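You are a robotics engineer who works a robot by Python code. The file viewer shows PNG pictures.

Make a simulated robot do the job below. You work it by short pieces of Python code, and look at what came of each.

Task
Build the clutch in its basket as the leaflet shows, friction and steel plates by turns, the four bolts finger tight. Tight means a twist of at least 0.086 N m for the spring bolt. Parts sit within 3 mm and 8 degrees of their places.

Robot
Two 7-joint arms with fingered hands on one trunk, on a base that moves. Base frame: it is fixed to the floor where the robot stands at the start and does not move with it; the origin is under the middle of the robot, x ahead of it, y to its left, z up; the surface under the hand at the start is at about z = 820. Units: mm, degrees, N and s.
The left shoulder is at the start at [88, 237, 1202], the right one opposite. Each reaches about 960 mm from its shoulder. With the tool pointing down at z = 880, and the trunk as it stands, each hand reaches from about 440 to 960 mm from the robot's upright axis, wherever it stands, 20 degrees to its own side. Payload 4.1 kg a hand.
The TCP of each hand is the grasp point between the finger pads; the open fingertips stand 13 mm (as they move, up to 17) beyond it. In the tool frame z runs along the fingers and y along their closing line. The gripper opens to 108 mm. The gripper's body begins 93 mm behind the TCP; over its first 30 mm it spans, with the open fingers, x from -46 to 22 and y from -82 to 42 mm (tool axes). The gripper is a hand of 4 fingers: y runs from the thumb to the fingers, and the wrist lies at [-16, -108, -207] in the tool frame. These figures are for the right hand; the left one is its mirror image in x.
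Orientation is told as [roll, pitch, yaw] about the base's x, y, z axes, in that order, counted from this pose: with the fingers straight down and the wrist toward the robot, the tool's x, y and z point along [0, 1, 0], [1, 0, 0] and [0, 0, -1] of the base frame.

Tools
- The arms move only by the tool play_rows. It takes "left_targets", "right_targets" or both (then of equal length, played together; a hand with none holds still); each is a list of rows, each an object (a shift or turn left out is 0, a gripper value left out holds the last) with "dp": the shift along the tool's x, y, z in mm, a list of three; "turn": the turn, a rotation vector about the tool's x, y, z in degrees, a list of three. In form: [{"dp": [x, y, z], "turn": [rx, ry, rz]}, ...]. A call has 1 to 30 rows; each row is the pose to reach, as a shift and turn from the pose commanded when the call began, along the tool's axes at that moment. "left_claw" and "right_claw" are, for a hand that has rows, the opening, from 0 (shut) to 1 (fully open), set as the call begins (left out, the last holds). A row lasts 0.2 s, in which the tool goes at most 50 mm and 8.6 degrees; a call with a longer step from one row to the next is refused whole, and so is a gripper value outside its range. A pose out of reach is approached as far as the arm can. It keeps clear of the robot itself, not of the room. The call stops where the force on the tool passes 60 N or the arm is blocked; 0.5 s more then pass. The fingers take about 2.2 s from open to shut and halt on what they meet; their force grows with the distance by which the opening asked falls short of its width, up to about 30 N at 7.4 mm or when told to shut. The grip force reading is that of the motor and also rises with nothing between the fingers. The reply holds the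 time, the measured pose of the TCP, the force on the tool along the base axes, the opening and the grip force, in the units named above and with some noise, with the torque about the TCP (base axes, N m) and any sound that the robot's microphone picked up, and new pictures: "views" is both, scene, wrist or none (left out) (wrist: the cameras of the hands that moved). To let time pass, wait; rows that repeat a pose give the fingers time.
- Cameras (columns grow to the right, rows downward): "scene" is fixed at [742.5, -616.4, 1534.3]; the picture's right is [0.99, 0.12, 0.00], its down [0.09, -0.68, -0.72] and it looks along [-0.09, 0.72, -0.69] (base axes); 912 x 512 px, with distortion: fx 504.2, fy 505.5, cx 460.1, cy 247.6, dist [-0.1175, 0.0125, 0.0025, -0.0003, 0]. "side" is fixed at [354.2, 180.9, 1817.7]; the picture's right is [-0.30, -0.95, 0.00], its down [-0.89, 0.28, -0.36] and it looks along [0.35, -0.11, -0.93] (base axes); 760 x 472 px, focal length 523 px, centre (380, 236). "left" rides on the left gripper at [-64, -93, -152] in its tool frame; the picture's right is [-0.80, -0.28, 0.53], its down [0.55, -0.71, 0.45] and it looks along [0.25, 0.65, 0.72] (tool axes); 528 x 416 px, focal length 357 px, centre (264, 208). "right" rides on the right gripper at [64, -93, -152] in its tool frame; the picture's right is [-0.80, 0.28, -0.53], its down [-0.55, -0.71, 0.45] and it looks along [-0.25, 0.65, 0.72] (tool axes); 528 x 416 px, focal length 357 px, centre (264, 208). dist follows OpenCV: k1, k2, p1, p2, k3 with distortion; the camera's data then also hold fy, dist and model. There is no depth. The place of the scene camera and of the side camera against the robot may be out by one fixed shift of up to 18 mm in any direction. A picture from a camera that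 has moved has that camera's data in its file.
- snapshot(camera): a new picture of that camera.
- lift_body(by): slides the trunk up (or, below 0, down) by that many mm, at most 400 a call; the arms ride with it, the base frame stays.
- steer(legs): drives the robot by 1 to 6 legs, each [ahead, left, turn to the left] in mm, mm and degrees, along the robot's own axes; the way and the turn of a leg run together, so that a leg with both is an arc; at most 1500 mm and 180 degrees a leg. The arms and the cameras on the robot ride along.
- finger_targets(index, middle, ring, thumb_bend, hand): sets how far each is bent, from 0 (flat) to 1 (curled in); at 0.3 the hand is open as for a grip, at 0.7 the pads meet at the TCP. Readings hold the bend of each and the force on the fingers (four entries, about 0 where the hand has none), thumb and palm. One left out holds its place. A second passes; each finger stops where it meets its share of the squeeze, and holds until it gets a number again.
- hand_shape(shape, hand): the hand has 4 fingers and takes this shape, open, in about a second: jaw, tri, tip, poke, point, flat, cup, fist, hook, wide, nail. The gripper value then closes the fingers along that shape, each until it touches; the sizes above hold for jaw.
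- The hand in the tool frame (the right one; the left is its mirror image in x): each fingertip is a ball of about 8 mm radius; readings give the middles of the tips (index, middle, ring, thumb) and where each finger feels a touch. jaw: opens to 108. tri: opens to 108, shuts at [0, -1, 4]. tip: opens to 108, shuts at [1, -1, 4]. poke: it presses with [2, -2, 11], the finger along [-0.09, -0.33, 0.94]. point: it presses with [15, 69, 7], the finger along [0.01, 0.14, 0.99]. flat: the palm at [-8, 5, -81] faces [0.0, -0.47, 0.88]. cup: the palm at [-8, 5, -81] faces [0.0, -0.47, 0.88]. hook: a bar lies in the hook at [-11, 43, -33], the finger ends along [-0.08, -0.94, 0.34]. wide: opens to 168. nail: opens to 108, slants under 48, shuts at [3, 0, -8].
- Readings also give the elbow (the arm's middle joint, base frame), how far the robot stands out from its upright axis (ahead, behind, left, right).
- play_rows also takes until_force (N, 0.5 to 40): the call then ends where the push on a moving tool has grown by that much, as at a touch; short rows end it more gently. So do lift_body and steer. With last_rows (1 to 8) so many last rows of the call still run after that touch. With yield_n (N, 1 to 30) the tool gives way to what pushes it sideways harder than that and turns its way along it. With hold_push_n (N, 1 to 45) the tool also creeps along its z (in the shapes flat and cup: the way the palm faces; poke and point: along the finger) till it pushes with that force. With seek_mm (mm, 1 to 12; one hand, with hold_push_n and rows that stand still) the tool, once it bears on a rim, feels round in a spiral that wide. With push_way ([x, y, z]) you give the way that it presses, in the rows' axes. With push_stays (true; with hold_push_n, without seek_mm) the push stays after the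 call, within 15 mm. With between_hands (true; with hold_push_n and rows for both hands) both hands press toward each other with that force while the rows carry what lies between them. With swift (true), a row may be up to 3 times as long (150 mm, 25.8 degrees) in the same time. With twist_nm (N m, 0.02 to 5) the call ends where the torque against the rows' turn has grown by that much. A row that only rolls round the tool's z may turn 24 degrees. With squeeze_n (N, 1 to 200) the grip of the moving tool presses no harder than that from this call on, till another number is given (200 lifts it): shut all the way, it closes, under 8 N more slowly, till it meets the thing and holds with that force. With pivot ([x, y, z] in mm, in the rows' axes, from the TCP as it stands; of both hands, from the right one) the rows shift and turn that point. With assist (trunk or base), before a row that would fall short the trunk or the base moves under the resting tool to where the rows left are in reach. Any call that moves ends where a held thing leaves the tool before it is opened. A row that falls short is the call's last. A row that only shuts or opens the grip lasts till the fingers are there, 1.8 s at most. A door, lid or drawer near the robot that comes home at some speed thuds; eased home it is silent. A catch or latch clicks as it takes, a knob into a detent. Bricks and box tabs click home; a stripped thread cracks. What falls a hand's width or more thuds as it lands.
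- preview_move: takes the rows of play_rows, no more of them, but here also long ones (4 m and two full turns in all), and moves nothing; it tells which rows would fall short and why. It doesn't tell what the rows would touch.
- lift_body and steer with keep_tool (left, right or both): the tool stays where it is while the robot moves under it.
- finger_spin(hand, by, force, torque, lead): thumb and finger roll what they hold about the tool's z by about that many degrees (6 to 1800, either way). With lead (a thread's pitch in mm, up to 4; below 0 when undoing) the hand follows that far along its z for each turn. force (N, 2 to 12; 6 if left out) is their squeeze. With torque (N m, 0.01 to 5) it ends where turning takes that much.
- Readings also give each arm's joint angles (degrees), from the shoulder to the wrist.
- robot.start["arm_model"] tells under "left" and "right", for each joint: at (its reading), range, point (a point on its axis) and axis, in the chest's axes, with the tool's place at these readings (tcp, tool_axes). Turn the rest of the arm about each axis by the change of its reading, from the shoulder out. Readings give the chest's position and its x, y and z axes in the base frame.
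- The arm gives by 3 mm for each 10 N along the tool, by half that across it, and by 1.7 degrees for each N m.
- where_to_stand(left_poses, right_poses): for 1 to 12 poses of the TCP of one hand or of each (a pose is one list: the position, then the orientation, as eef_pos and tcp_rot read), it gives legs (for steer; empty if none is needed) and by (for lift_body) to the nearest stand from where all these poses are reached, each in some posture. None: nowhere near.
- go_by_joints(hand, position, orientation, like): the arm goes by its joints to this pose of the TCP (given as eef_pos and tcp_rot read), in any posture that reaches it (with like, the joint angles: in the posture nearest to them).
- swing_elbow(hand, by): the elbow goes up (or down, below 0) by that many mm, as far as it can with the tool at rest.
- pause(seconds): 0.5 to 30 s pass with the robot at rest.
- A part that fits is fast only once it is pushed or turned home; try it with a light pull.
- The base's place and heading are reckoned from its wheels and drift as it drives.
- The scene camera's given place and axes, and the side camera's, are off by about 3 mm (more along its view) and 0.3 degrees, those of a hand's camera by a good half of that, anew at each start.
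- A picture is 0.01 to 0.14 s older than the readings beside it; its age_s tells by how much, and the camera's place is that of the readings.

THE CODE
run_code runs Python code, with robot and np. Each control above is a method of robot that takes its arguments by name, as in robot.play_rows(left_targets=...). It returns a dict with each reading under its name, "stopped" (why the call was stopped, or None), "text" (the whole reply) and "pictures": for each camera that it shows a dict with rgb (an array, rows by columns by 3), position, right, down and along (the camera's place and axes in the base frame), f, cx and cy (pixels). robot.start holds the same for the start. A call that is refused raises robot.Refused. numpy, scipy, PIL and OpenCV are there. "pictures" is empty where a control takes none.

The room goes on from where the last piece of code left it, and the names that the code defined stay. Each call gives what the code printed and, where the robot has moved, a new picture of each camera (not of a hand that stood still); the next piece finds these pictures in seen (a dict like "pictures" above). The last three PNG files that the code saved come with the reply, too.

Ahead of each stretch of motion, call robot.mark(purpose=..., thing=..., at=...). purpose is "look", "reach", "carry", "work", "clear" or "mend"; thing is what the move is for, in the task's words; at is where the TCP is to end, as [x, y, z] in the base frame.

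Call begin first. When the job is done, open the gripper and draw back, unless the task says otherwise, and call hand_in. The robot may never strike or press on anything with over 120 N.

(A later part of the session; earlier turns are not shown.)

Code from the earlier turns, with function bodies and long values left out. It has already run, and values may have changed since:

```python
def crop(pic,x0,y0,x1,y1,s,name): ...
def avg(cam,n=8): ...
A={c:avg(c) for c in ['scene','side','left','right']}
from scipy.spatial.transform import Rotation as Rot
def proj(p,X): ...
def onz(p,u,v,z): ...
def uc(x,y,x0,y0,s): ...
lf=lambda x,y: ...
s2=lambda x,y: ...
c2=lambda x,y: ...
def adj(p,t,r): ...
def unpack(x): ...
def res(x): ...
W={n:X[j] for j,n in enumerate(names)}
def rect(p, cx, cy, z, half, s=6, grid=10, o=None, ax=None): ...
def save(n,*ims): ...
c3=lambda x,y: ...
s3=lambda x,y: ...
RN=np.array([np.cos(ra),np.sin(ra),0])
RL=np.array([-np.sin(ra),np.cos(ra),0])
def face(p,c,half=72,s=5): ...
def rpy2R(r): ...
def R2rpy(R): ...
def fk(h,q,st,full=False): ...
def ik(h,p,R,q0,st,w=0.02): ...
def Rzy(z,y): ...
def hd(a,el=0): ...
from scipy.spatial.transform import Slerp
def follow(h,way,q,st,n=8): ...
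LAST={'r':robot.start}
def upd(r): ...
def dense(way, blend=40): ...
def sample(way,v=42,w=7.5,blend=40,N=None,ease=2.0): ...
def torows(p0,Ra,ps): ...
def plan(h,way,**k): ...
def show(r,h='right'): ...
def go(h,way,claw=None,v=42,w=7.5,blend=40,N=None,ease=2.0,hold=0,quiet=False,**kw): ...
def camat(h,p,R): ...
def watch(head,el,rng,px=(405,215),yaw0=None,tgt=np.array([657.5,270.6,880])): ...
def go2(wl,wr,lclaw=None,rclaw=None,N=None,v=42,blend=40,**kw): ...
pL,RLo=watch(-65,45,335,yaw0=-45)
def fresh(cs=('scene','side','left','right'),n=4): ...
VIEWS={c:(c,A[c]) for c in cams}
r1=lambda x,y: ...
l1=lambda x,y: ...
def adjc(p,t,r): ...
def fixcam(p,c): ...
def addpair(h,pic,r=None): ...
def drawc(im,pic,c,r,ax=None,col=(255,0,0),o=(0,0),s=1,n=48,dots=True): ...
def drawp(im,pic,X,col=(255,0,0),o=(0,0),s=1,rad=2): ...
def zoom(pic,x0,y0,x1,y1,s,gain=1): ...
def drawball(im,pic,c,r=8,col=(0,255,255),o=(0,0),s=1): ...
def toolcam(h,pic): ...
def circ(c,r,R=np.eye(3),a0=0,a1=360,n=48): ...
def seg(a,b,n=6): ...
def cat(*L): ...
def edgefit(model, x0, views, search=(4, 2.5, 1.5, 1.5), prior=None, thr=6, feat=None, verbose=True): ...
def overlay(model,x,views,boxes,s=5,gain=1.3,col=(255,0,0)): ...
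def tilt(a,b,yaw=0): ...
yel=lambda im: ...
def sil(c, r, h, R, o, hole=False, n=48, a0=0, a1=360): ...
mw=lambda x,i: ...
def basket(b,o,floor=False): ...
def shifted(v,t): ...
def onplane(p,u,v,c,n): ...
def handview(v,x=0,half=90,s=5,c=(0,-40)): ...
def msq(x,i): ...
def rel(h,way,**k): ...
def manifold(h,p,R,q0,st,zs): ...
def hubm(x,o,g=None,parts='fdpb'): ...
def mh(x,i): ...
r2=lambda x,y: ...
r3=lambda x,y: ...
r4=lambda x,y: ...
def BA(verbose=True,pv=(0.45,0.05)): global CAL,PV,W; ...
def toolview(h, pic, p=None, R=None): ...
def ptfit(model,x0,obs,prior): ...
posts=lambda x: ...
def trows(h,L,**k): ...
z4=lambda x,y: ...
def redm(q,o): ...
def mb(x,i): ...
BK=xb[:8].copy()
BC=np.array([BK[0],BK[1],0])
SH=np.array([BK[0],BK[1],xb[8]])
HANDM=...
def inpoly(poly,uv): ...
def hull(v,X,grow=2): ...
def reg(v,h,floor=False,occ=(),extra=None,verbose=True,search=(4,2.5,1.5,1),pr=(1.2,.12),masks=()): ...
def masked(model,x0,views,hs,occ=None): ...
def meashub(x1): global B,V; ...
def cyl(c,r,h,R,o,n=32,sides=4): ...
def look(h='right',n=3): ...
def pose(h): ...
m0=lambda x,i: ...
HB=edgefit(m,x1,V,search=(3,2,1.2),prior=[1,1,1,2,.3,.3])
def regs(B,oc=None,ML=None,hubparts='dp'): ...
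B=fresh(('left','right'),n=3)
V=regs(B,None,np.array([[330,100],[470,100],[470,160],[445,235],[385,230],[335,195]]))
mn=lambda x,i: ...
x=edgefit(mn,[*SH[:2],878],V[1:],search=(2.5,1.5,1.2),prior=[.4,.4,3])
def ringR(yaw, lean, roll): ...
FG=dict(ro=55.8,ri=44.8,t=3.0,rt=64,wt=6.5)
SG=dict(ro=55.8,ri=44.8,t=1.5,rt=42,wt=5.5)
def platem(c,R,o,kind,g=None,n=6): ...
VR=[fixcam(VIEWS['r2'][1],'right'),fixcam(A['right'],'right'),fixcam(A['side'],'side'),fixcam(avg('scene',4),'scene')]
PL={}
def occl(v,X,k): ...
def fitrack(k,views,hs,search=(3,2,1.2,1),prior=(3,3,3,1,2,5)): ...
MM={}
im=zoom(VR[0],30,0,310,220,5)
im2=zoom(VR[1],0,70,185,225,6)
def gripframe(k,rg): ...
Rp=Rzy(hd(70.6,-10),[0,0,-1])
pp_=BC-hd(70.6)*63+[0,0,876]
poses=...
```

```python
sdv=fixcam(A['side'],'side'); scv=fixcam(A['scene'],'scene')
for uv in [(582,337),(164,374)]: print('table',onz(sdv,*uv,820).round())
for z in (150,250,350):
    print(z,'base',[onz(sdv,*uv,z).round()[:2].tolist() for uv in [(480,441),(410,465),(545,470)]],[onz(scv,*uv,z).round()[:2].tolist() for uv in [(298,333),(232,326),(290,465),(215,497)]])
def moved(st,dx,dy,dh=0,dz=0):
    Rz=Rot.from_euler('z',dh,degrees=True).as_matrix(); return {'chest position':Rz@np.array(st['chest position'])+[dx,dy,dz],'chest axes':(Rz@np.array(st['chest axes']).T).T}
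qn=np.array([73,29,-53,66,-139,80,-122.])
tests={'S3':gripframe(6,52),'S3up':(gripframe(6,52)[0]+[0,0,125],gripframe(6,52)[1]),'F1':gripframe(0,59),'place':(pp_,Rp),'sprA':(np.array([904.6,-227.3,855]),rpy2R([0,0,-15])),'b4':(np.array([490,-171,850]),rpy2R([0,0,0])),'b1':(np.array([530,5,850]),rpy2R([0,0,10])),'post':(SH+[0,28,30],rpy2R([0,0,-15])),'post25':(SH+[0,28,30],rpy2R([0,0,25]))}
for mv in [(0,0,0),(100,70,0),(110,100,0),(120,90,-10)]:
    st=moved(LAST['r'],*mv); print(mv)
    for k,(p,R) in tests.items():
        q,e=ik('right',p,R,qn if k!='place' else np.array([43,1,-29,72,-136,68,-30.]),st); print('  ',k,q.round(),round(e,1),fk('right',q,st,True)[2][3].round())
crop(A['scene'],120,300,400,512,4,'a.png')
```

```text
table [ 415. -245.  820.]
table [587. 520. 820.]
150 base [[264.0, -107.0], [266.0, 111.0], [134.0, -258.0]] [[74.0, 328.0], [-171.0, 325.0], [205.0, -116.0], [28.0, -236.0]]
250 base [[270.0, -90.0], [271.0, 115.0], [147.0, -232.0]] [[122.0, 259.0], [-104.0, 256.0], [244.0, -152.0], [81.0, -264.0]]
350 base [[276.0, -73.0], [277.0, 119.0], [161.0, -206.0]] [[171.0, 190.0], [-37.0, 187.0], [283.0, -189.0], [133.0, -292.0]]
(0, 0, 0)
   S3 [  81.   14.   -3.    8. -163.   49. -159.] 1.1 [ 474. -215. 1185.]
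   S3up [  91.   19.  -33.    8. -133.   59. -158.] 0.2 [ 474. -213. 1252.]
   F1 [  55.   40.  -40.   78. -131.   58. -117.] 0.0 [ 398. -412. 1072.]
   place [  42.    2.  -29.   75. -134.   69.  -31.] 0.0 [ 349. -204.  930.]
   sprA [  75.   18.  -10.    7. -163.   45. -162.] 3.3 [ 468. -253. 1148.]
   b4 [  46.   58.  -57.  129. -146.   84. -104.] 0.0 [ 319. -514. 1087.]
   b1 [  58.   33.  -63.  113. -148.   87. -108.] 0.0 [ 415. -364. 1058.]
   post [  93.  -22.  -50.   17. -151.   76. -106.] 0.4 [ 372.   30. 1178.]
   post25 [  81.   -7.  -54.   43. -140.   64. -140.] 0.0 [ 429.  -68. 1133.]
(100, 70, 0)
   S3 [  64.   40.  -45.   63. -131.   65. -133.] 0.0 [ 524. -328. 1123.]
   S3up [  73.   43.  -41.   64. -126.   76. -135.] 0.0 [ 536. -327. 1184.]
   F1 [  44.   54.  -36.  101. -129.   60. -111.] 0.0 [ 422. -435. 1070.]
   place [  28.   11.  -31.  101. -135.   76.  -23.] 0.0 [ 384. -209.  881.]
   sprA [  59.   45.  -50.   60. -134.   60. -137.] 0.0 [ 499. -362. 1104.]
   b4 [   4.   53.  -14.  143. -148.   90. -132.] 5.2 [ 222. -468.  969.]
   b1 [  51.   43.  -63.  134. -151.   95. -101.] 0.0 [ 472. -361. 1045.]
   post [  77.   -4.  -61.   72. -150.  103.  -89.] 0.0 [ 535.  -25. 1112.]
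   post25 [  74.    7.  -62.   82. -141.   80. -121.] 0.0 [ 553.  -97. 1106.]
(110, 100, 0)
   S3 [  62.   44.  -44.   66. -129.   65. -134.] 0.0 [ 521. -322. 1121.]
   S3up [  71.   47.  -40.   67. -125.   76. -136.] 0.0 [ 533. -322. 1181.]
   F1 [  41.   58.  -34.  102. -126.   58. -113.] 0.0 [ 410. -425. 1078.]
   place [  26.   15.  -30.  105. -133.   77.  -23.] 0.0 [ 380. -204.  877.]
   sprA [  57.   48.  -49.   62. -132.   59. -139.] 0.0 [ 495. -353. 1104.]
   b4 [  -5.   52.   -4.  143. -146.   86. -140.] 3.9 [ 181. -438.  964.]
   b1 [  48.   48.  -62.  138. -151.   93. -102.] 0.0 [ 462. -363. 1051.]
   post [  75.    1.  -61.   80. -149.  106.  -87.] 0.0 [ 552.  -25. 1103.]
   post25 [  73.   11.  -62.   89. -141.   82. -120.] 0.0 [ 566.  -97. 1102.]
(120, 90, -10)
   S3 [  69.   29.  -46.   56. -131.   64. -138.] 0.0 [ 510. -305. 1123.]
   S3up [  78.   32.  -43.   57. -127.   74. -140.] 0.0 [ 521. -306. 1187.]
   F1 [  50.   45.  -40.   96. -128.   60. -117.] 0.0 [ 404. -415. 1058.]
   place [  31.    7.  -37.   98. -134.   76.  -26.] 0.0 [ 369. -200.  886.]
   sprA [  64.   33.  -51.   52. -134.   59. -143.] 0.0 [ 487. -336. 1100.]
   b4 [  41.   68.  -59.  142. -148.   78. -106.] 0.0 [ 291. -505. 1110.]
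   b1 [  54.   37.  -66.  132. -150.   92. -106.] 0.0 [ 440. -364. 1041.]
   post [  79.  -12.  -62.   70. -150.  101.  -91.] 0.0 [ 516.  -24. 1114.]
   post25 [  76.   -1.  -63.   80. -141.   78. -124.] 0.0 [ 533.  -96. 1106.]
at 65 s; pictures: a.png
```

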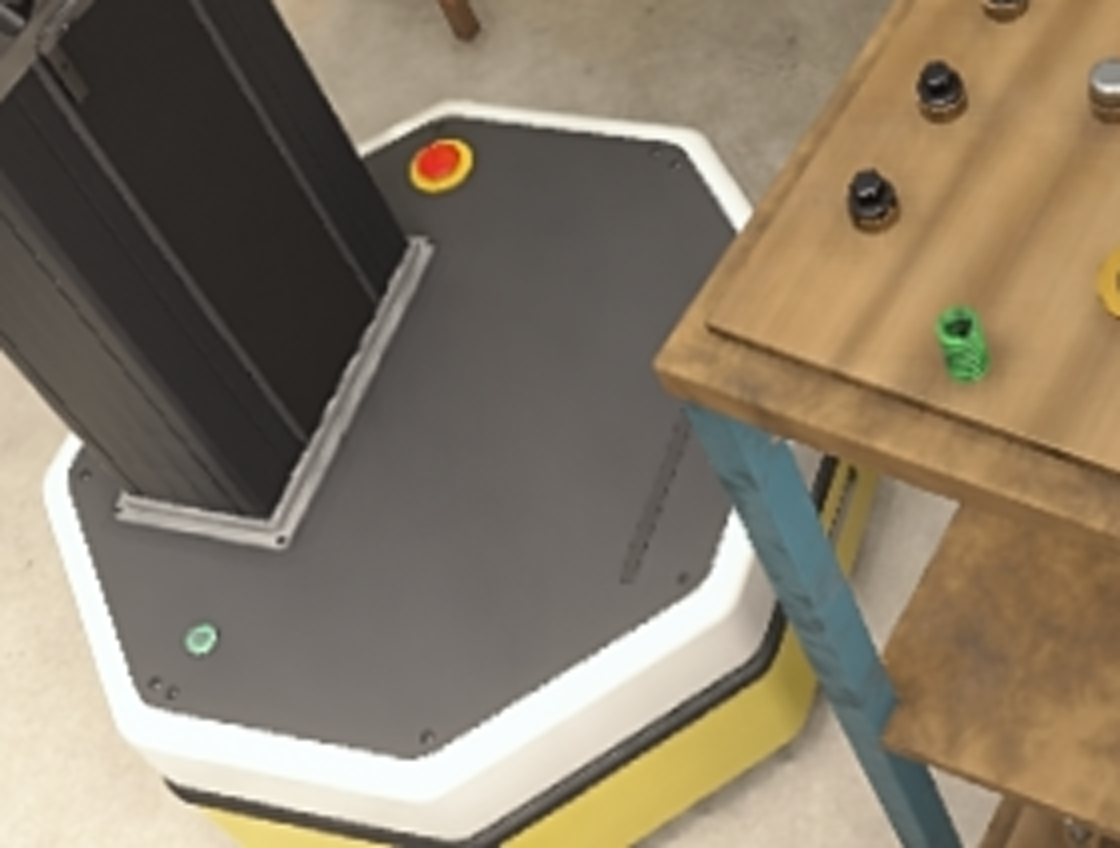

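```python
for mv in [(75,60,0)]:
    st=moved(LAST['r'],*mv); print(mv)
    for k,(p,R) in tests.items():
        q,e=ik('right',p,R,qn if k!='place' else np.array([43,1,-29,72,-136,68,-30.]),st); print('  ',k,q.round(),round(e,1),fk('right',q,st,True)[2][3].round())
    for head in (70.6,10.6):
        print('head',head); manifold('right',BC-hd(head)*63+[0,0,876],Rzy(hd(head,-10),[0,0,-1]),np.array([43,1,-29,72,-136,68,-30.+(70.6-head)*1.5]),st,[900,950,1000,1050,1100,1150,1200,1250])
    q,e=ik('left',*pose('left'),np.array(LAST['r']['left_joint angles']),st); print('left',q.round(),e)
print(LAST['r']['right_elbow'],LAST['r']['robot x, y, heading'],LAST['r']['chest position'])
```

```text
(75, 60, 0)
   S3 [  67.   36.  -45.   55. -131.   63. -136.] 0.0 [ 513. -310. 1127.]
   S3up [  76.   39.  -41.   56. -127.   74. -139.] 0.0 [ 523. -311. 1190.]
   F1 [  46.   51.  -37.   96. -129.   59. -113.] 0.0 [ 414. -427. 1069.]
   place [  31.   10.  -31.   96. -135.   75.  -24.] 0.0 [ 375. -207.  890.]
   sprA [  62.   41.  -49.   52. -134.   58. -141.] 0.0 [ 491. -344. 1105.]
   b4 [  39.   72.  -57.  142. -148.   79.  -99.] 0.0 [ 327. -511. 1124.]
   b1 [  52.   42.  -63.  130. -150.   93. -103.] 0.0 [ 455. -363. 1049.]
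   post [  79.   -5.  -60.   65. -150.   99.  -92.] 0.0 [ 507.  -23. 1120.]
   post25 [  75.    5.  -61.   76. -141.   77. -125.] 0.0 [ 527.  -95. 1110.]
head 70.6
900 [  33.   13.  -34.   96. -133.   73.  -22.] 0.0
950 [  42.   21.  -47.   95. -125.   62.  -12.] 0.0
1000 [  50.   27.  -58.   95. -120.   53.   -4.] 0.0
1050 [  59.   30.  -69.   95. -117.   44.    3.] 0.0
1100 [  67.   32.  -80.   94. -114.   36.   10.] 0.0
1150 [  76.   32.  -90.   94. -113.   28.   17.] 0.0
1200 [  85.   31. -101.   94. -115.   20.   28.] 0.0
1250 [  94.   27. -111.   95. -126.   14.   49.] 0.0
head 10.6
900 [  36.   -8.  -52.  101. -191.   99.   51.] 0.0
950 [  48.   -3.  -61.   98. -178.  100.   66.] 0.0
1000 [  58.   -0.  -68.   96. -168.   98.   78.] 0.0
1050 [  68.    1.  -75.   94. -159.   95.   88.] 0.0
1100 [  76.    1.  -82.   93. -150.   90.   97.] 0.0
1150 [  85.    1.  -90.   92. -143.   85.  106.] 0.0
1200 [  94.   -1.  -97.   90. -135.   78.  114.] 0.0
1250 [ 104.   -5. -106.   89. -128.   69.  122.] 0.0
left [ 22.  63.  -5. 109.  97. -69. -18.] 0.0075034178878461135
[392.7, -1.5, 1181.3] [-2.1, -1.6, -0.2] [4.8, 3.0, 1200.6]
at 65 s; pictures: none, as the robot has not moved
```

```python
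robot.mark(purpose='clear',thing='hub nut',at=[655,269,930])
r=trows('right',[[0,0,-1],[0,0,-2],[0,0,-10],[0,0,-25]],claw=0.30)
pg,Rg=gripframe(0,59); hov=pg-Rg[:,2]*40; print(hov)
robot.mark(purpose='reach',thing='friction plate 1',at=pg.round(1).tolist())
p,R=pose('right')
way=[(p+[0,0,50],R),(hov-[75,60,0],Rg)]
print(robot.preview_move(right_targets=plan('right',way))['text'])
r=go('right',way,claw=0.12,blend=35,v=45)
r=upd(robot.steer(legs=[[75,60,0]],keep_tool='left')); show(r); show(r,'left'); print(r['robot x, y, heading'],r['right_fingertips'],r['right_joint angles'])
B=fresh(n=3)
save('a.png',zoom(B['scene'],440,190,640,380,6,1.3))
```

```text
t 66.1 stop None | right [654.5, 270.6, 902.9] [-0.3, 0.2, -16.2] F [0.7, -0.1, 0.6] M [-0.02, -0.02, 0.02] w 34.6 gf 0.0 [0.1, 0.0, 0.1, 0.0, 0.0, 0.0]
    ["right joints allow a turn about the tool's z of: [0.0, -60.0]"]
[ 768.76218655 -116.94354699  975.58274128]
every row is in reach
right fingertips at the last pose, as now bent (base frame): [[720.0, -181.0, 972.0], [684.0, -213.0, 1017.0], [675.0, -229.0, 1014.0], [672.0, -173.0, 971.0]]
t 69.9 stop None | right [694.7, -178.6, 974.8] [29.8, 0.0, -13.1] F [0.6, 0.1, -0.2] M [-0.02, -0.03, 0.0] w 15.1 gf 0.1 [0.0, 0.0, 0.0, 0.0, 0.0, 0.0]
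    ["right joints allow a turn about the tool's z of: [360.0, -20.0]"]
t 72.5 stop None | right [770.5, -117.1, 975.6] [29.8, -0.1, -13.1] F [-0.1, -0.4, -0.6] M [-0.04, 0.0, -0.01] w 15.1 gf 0.1 [0.0, 0.1, 0.0, 0.0, 0.1, 0.0]
t 72.5 stop None | left [671.2, 413.4, 985.0] [-9.9, -14.1, -48.5] F [-0.5, -0.4, 0.0] M [-0.02, 0.02, -0.02] w 9.8 gf 0.1 [0.0, 0.0, 0.0, 0.1, 0.0, 0.1]
[77.2, 59.9, 0.1] [[0.9, 13.5, 4.7], [-8.8, -4.1, -50.9], [-27.5, -8.2, -60.1], [0.3, -15.5, 3.4]] [78.6, 67.6, -82.2, 97.9, -115.6, 37.9, -93.7]
at 72 s; pictures: scene, right, side, a.png
```

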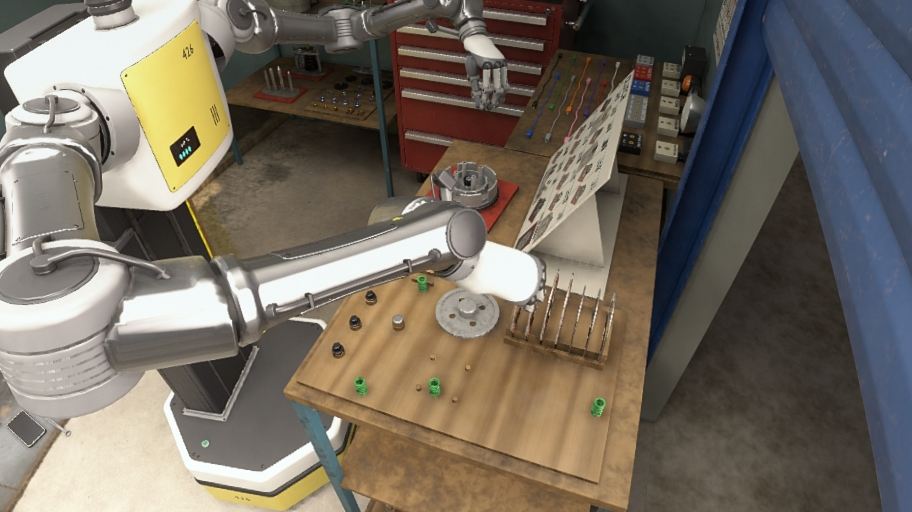

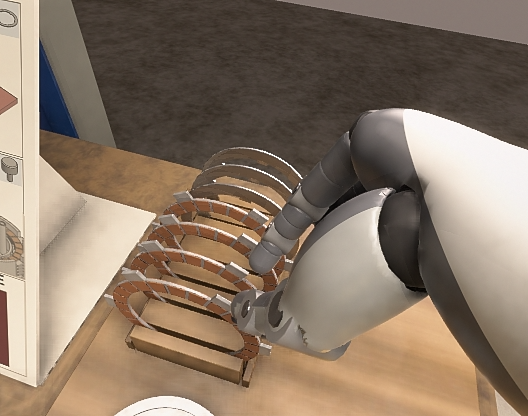

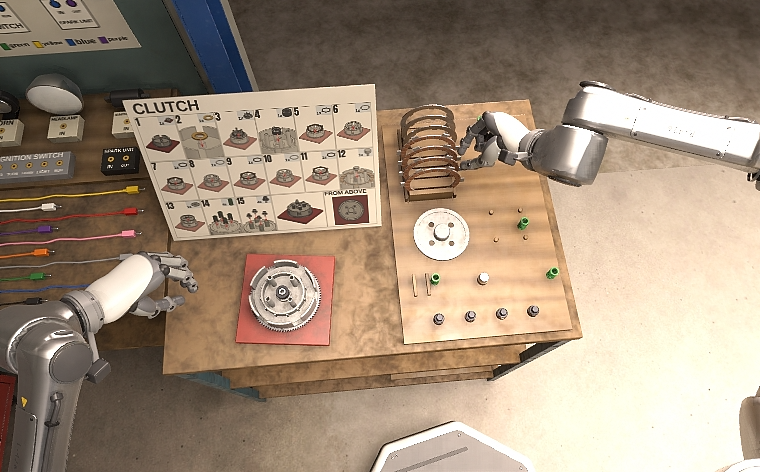

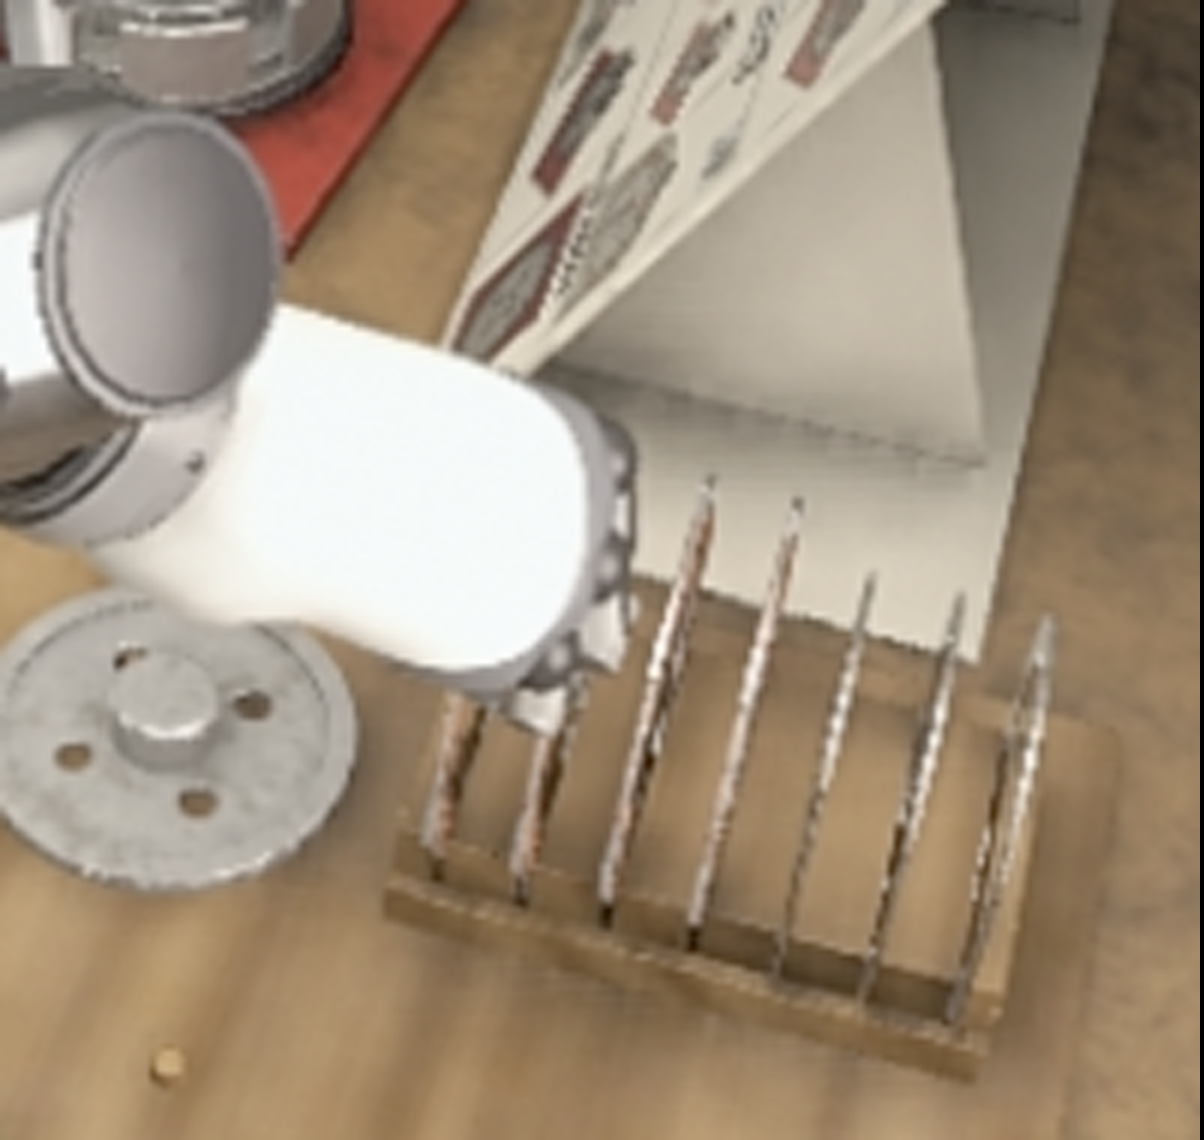

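```python
def regrack(v,ks,search=(6,4,2,1.2),hm=None):
    L=[]
    for k in ks:
        X,T=platem(PL[k][:3],ringR(*PL[k][3:6]),v['position'],'F' if k<4 else 'S'); keep=~occl(v,X,k)&~inpoly(HANDM['right'] if hm is None else hm,proj(v,X)); L.append((X[keep],T[keep]))
    base=cat(*L); c=PL[ks[0]][:3]
    m=lambda x,i:((base[0]-c)@Rot.from_rotvec(np.radians(x[3:])).as_matrix().T+c+x[:3],base[1])
    x=edgefit(m,np.zeros(6),[v],search=search,prior=[3,3,1.5,.15,.15,.3]); return x,m
pv_=look(); p,R=pose('right')
xr,m=regrack(pv_,list(range(7)))
im=overlay(m,xr,[pv_],[(90,130,330,400)],4)[0]
for t in np.array(LAST['r']['right_fingertips'])[[0,3]]: drawball(im,pv_,p+R@t,7,o=(90,130),s=4)
save('a.png',im)
print('grip point in tool',R.T@(pg+xr[:3]-p))
save('b.png',handview(B['side'],0,60,8,(0,-20)))
vl=reg(B['left'],'left',False,[circ(BC+[0,0,903],33)[0]],extra=hubm(HB,B['left']['position'],parts='dp'),search=(6,4,2,1.2),pr=(3,.2))
```

```text
fit [-0.96 -1.61  1.06 -0.04  0.01 -0.05] n [263] med 0.29
grip point in tool [-0.72847772 -1.85644861 38.07784463]
fit [ 1.15  1.98 -0.96 -0.11 -0.04 -0.06] n [153] med 0.17
at 72 s; pictures: a.png, b.png
```

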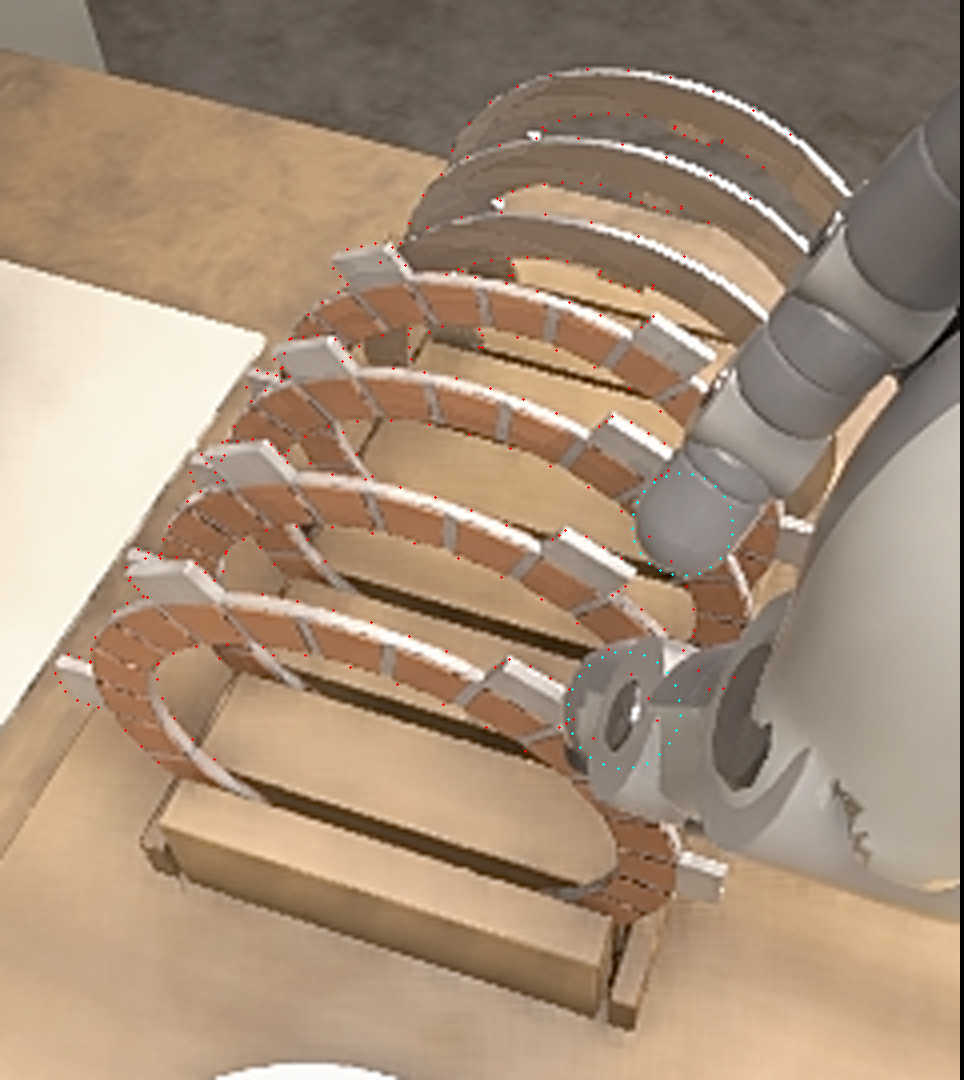

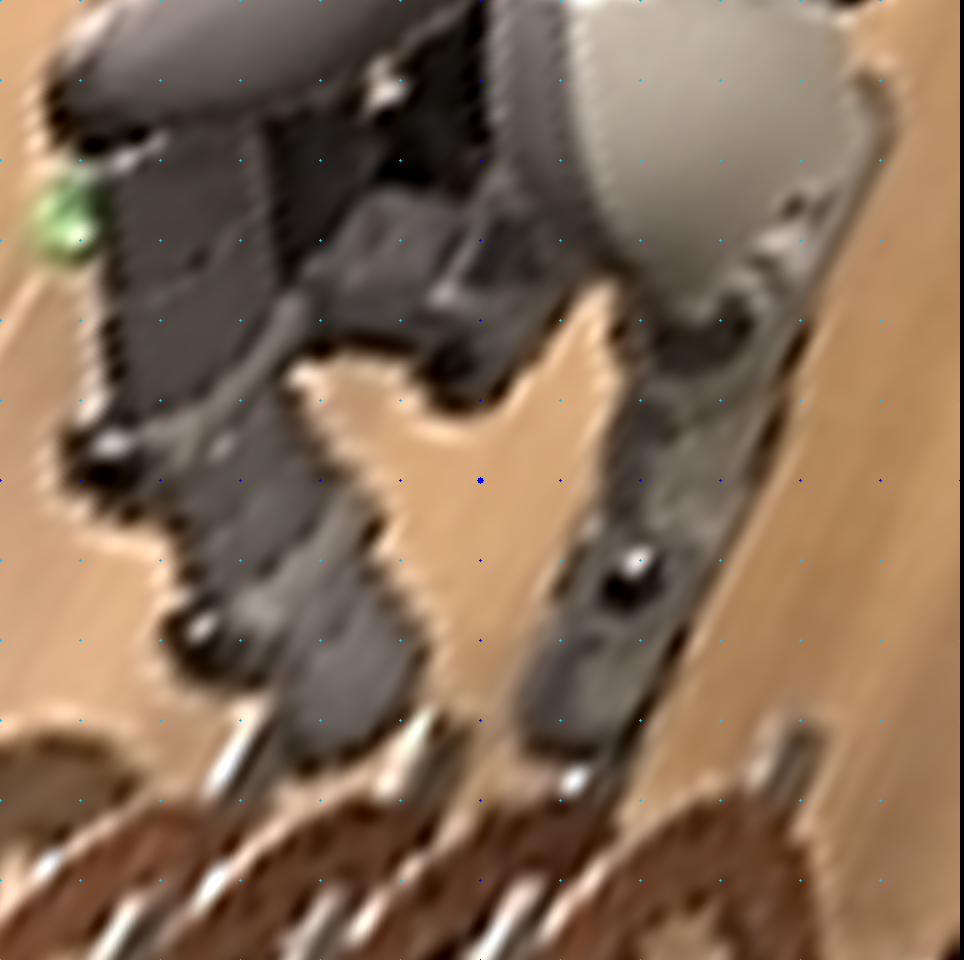

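```python
DR=np.array([-1.05,-1.8,0.8])   # reading frame minus my world frame, after the drive
g=R.T@(pg+xr[:3]-p); d=g-[0.7,-0.3,0.3]; print(d)
r=trows('right',[[d[0]*.6,d[1]*.6,6],[d[0],d[1],15],[d[0],d[1],24],[d[0],d[1],31],[d[0],d[1],35.5],d],claw=0.07); print(r['right_fingertips'])
pv_=look(); p,R=pose('right')
xr,m=regrack(pv_,list(range(7))); print('grip point in tool',R.T@(pg+xr[:3]-p))
im=overlay(m,xr,[pv_],[(90,130,330,400)],4)[0]
for t in np.array(LAST['r']['right_fingertips'])[[0,3]]: drawball(im,pv_,p+R@t,7,o=(90,130),s=4)
save('a.png',im)
```

```text
[-1.42847772 -1.55644861 37.77784463]
t 74.1 stop None | right [772.3, -99.6, 942.4] [29.8, 0.0, -13.1] F [0.1, 0.1, -0.6] M [-0.02, 0.07, -0.04] w 6.3 gf 0.1 [0.0, 0.1, 0.0, 0.1, 0.1, 0.0]
    ["right joints allow a turn about the tool's z of: [320.0, -20.0]"]
[[0.2, 11.0, 4.5], [-9.9, -3.7, -51.3], [-24.9, -8.5, -60.3], [0.3, -12.3, 3.0]]
fit [-2.06 -0.85  2.3   0.33  0.1   0.02] n [216] med 0.27
grip point in tool [ 0.79455499 -0.83576333 -0.36069362]
at 74 s; pictures: scene, right, side, a.png
```

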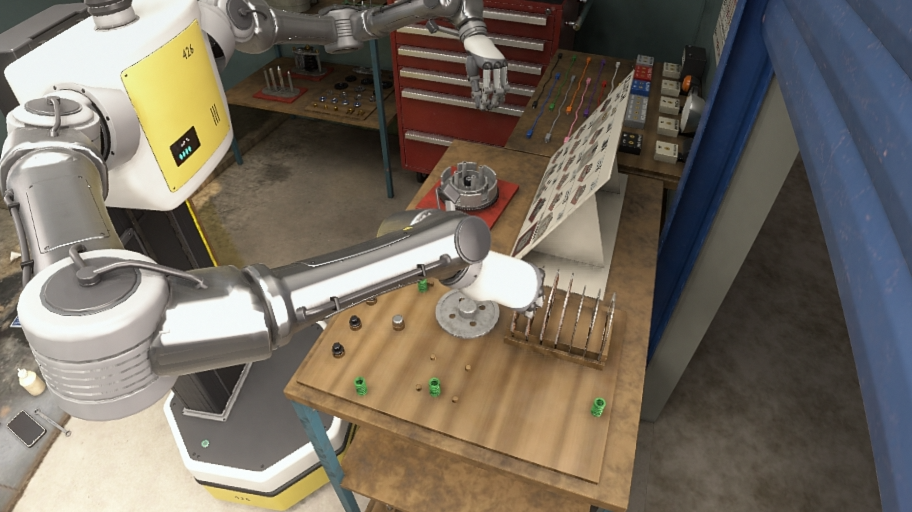

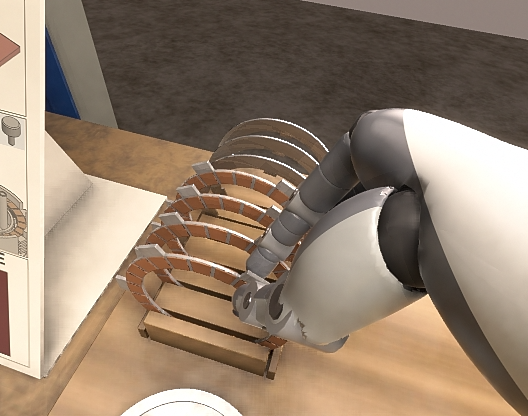

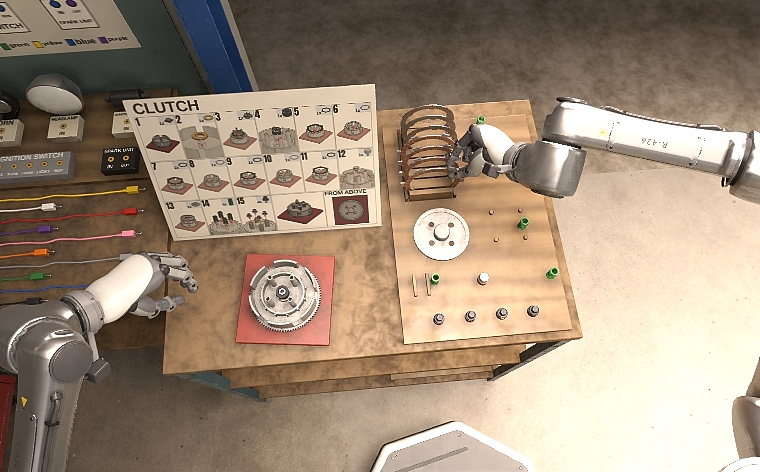

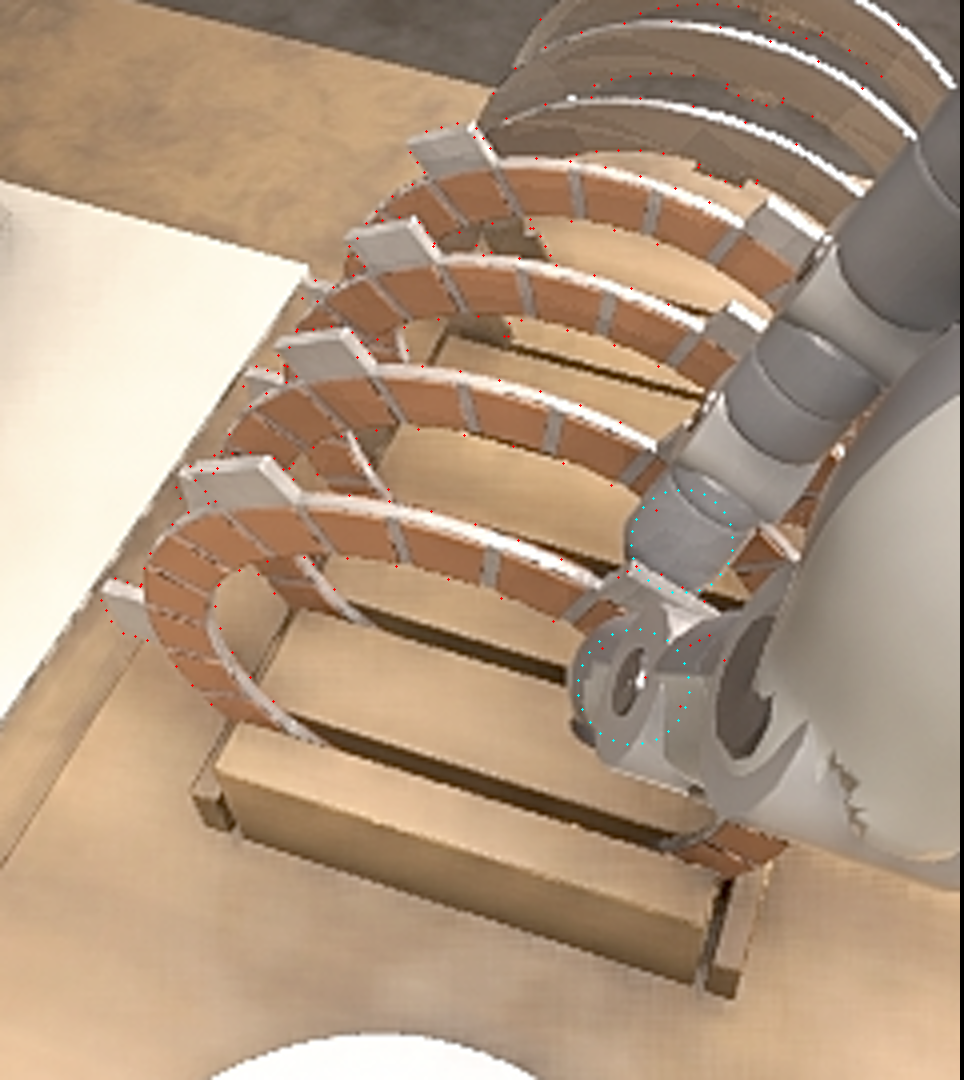

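```python
r=trows('right',[[0,0,0]]*3,claw=0,squeeze_n=18); print(r['right_fingertips'])
robot.mark(purpose='carry',thing='friction plate 1',at=[635,210,876])
r=rel('right',[[0,0,45]],v=14,ease=2); print(r['right_fingertips'])
pv_=look(); p,R=pose('right'); sv=fixcam(avg('side',3),'side')
# plate in the tool frame: middle, then rotation vector from the ideal hold
RI=np.stack([[0,0,-1.],[-1.,0,0],[0,1.,0]],1); print(np.linalg.det(RI))
def inhand(x,p,R): return p+R@x[:3],R@Rot.from_rotvec(np.radians(x[3:6])).as_matrix()@RI
HM2=np.array([[528,100],[370,105],[345,125],[290,190],[243,255],[228,290],[232,318],[275,335],[340,360],[400,330],[528,416]])
HANDM['right']=HM2
def fitinhand(v,kind,x0,search=(8,5,3,2,1.2),prior=(4,6,2,6,4,6)):
    p,R=pose('right'); m0=lambda x,i:platem(*inhand(x,p,R),v['position'],kind,n=8); m=masked(m0,x0,[v],['right'])
    x=edgefit(m,x0,[v],search=search,prior=prior); return x,m
xi,m=fitinhand(pv_,'F',np.array([0.7,-.8,62.5,0,0,0]))
save('a.png',*overlay(m,xi,[pv_],[(90,180,330,400)],4))
```

```text
t 75.4 stop None | right [772.4, -99.7, 942.5] [29.8, -0.1, -13.1] F [-0.3, -0.3, -0.8] M [0.02, -0.03, -0.03] w 0.0 gf 18.3 [16.9, 0.0, 0.0, 0.0, 16.6, 0.0]
    ["right joints allow a turn about the tool's z of: [320.0, -20.0]"]
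[[1.6, 5.3, 3.9], [-10.5, -4.1, -57.4], [-26.4, -7.3, -66.5], [1.1, -8.2, 2.4]]
t 77.1 stop None | right [773.1, -98.8, 986.3] [29.8, -0.1, -13.1] F [0.3, 0.3, -2.1] M [-0.01, 0.02, 0.04] w 0.0 gf 17.7 [16.6, 0.0, 0.1, 0.1, 16.4, 0.1]
    ["right joints allow a turn about the tool's z of: [360.0, -20.0]"]
[[1.6, 5.3, 3.9], [-9.0, -2.3, -62.6], [-26.9, -4.2, -70.8], [1.4, -7.6, 2.9]]
1.0
fit [ 1.56  2.78 77.85 -0.49 -3.98  3.89] n [47] med 0.26
at 77 s; pictures: scene, right, side, a.png
```

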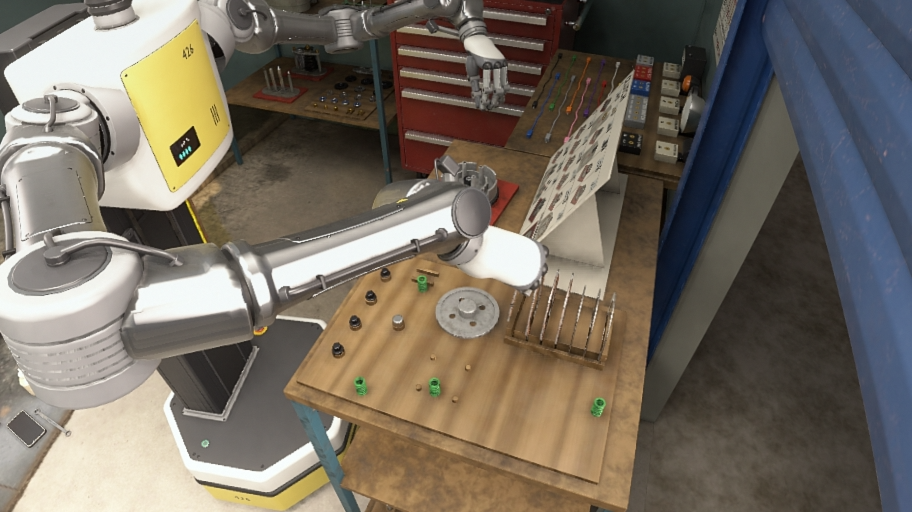

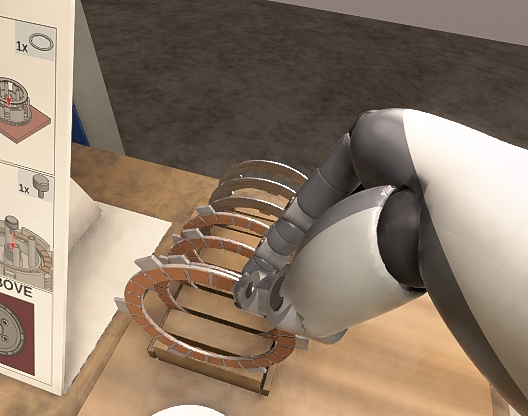

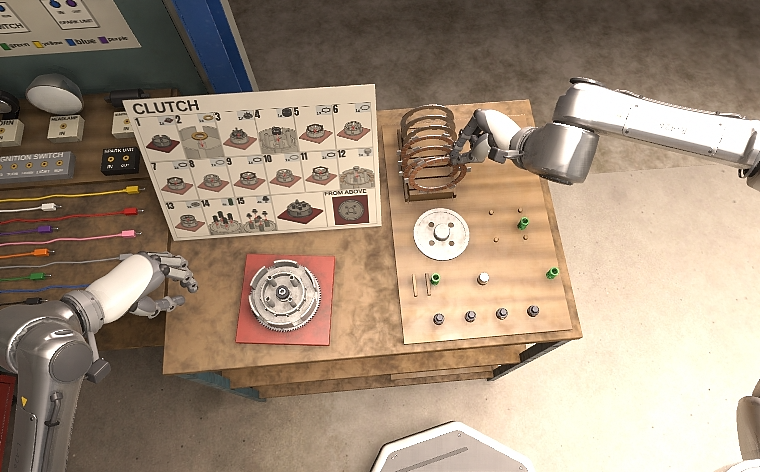

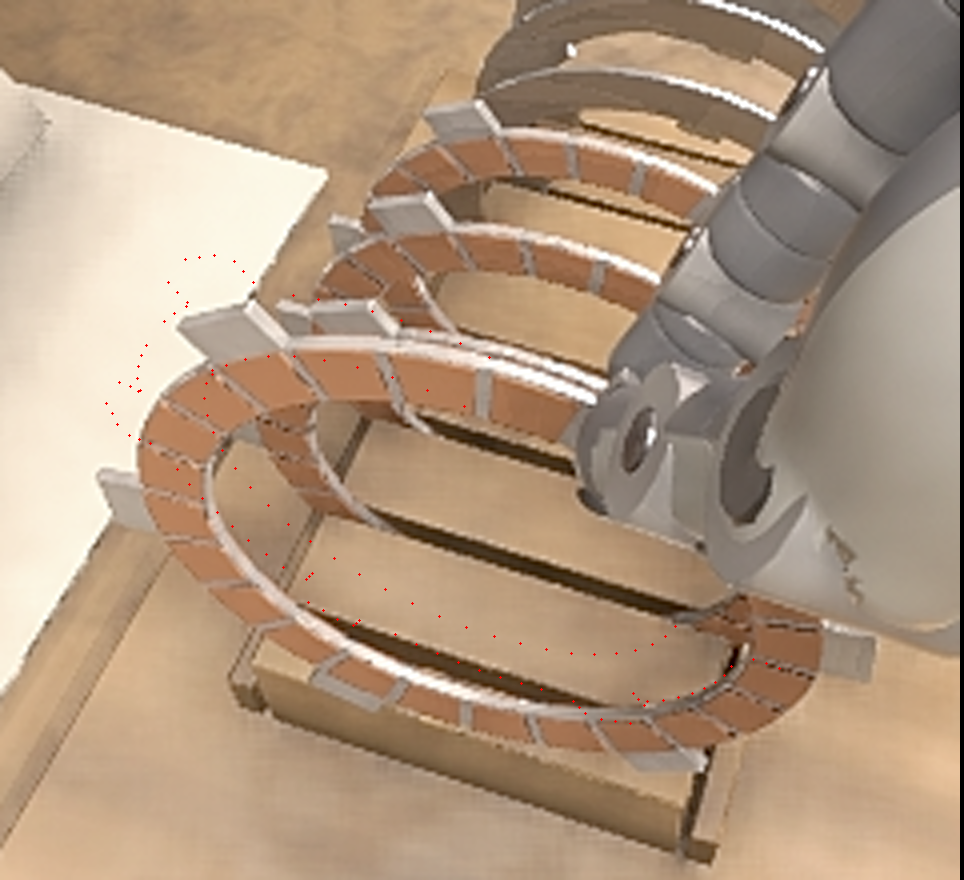

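```python
def tabfit(v,obs,x0,r=64,prior=(5,15,3,20,6,20)):
    p,R=pose('right')
    def pts_(x):
        c,Rr=inhand(x,p,R); return {a:c+Rr@hd(a)*r for a,_ in obs}
    return ptfit(pts_,np.array(x0,float),[(v,a,uv) for a,uv in obs],prior)
z=lambda x,y:uc(x,y,90,180,4)
x1=tabfit(pv_,[(-60,z(215,316)),(-120,z(108,492)),(180,z(345,692)),(120,z(668,762)),(60,z(872,652))],[0.7,-.8,62.5,0,0,0]); print(x1)
xi,m=fitinhand(pv_,'F',x1,search=(3,2,1.2),prior=(3,3,3,3,3,3))
c,Rr=inhand(xi,np.zeros(3),np.eye(3)); print('tab point at r59 in tool',c+Rr[:,0]*59,'normal',Rr[:,2])
save('a.png',*overlay(m,xi,[pv_],[(90,180,330,400)],4))
```

```text
[-4.6023719  -6.74255985 64.96750481  6.37634168 -4.57332292 -1.04898859]
fit [-4.36 -7.7  63.23  6.32 -4.54 -1.04] n [109] med 0.29
tab point at r59 in tool [ 0.35797715 -1.25781887  4.77572984] normal [0.01376175 0.99376877 0.11060848]
at 77 s; pictures: a.png
```

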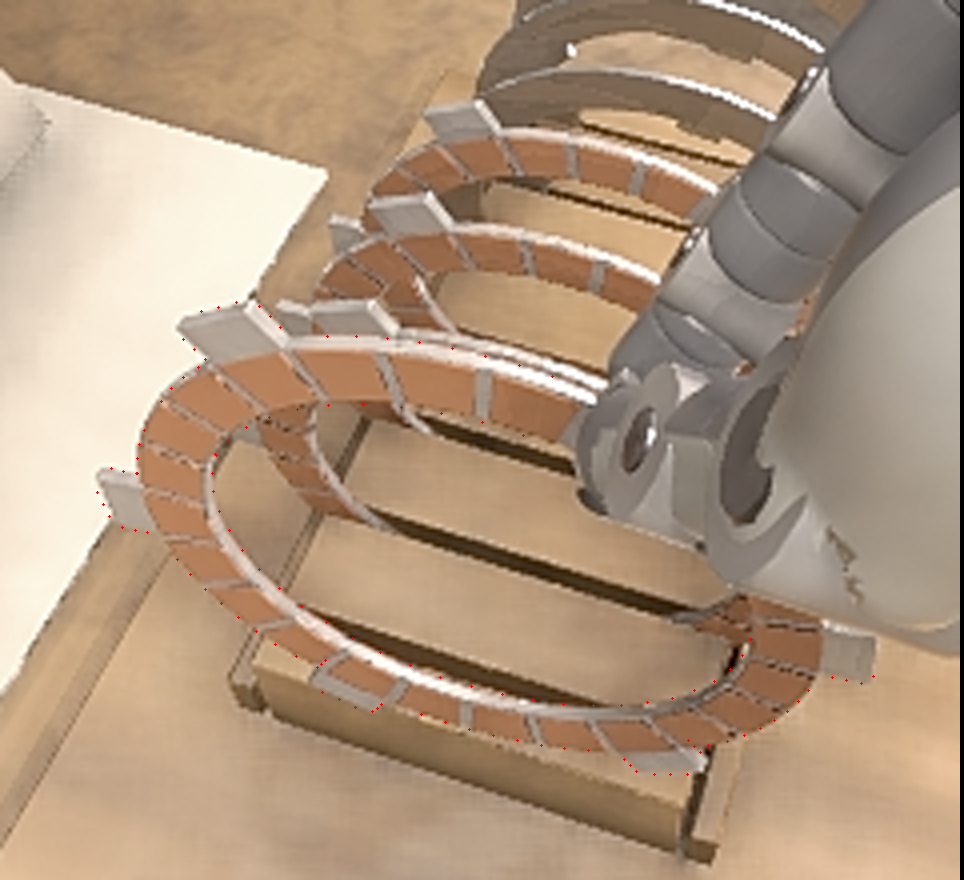

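```python
SLOT=BK[5]+240
def plateframe(tau,head=None):
    e=hd(SLOT if head is None else head,tau); n=np.array([0,0,-1.]); n-=e*(n@e); n/=np.linalg.norm(n); return np.stack([e,np.cross(n,e),n],1)
def toolfor(c,Rr,x):
    R=Rr@(Rot.from_rotvec(np.radians(x[3:6])).as_matrix()@RI).T; return c-R@x[:3],R
HANDP=np.array([[1,14,11],[1,-15,10],[0,28,-9],[8,41,-32],[-10,35,-35],[-35,30,-45],[-35,-5,-35],[25,44,-85],[-51,44,-90],[-51,-20,-100],[22,-60,-60],[22,-82,-100],[-5,-40,-10],[64,-93,-152],[90,-93,-150],[64,-65,-130],[-16,-50,-207],[35,-108,-207],[-66,-108,-207],[-16,-165,-207],[0,10,-150]],float)
def clear(ps,x=None,skip=(),rackleft=range(7)):
    out={}
    for p,R in ps:
        X=p+HANDP@R.T
        sets={'hand':X}
        if x is not None:
            c,Rr=inhand(x,p,R); sets['ring']=circ(c,64,Rr,n=24)[0]
        for nm,X in sets.items():
            d={}
            n=np.cross(W['leafTR']-W['leafBR'],W['leafTL']-W['leafTR']); n/=np.linalg.norm(n); n*=-np.sign(n[0])
            u=(W['leafTL']-W['leafTR']); u/=np.linalg.norm(u); Y=X-W['leafBR']
            d['leaflet']=np.min(np.maximum(np.maximum(Y@n,-(Y@u)),X[:,2]-1090))
            Z=np.vstack([circ(PL[k][:3],60 if k<4 else 56,ringR(*PL[k][3:6]),n=48)[0] for k in rackleft]) if len(rackleft) else np.zeros((1,3))
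            d['rack']=np.linalg.norm(X[:,None]-Z[None],axis=-1).min()
            d['table']=(X[:,2]-np.where(X[:,1]<70-(X[:,0]-500)*.23,858,820)).min()
            d['lefthand']=np.linalg.norm(X-pL,axis=1).min()-45
            P=posts(HB); d['posts']=np.min(np.maximum(np.linalg.norm(X[:,None,:2]-P[None,:,:2],axis=-1)-4.5,X[:,None,2]-903))
            for k,v in d.items(): out[nm+'-'+k]=round(min(out.get(nm+'-'+k,1e9),v))
    return out
def carryway(x,zc,tau,first):
    pe,Re=toolfor(BC+DR*[1,1,0]+[0,0,zc],plateframe(tau),x); p,R=pose('right')
    sl=Slerp([0,1],Rot.from_matrix([R,Re]))
    return [(first,sl(.12).as_matrix()),(np.array([640,40,pe[2]+60]),sl(.75).as_matrix()),(pe+[0,-8,32],Re),(pe,Re)]
way=carryway(xi,896,6.4,np.array([715,-95,1000.]))
ps=sample([pose('right')]+way,v=36,w=7,blend=[40,70,22]); print(len(ps),clear(ps,xi,rackleft=range(1,7)))
print(np.array([R.T@[0,0,-1] for p,R in ps])[::3].round(2)); print(way[-1][0],R2rpy(way[-1][1]))
print(robot.preview_move(right_targets=torows(*pose('right'),ps))['text'])
```

```text
19 {'hand-leaflet': 104, 'hand-rack': 44, 'hand-table': 49, 'hand-lefthand': 164, 'hand-posts': 34, 'ring-leaflet': 50, 'ring-rack': 47, 'ring-table': 12, 'ring-lefthand': 74, 'ring-posts': 17}
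[[-0.51  0.03  0.86]
 [-0.59  0.27  0.77]
 [-0.57  0.52  0.64]
 [-0.46  0.74  0.49]
 [-0.28  0.89  0.35]
 [-0.07  0.97  0.25]
 [ 0.    0.98  0.22]]
[632.74470978 207.56321111 902.4038846 ] [  -1.23957348   77.26660435 -115.31302906]
every row is in reach
right fingertips at the last pose, as now bent (base frame): [[634.0, 210.0, 898.0], [599.0, 156.0, 919.0], [579.0, 156.0, 923.0], [634.0, 211.0, 910.0]]
at 77 s; pictures: scene, side
```

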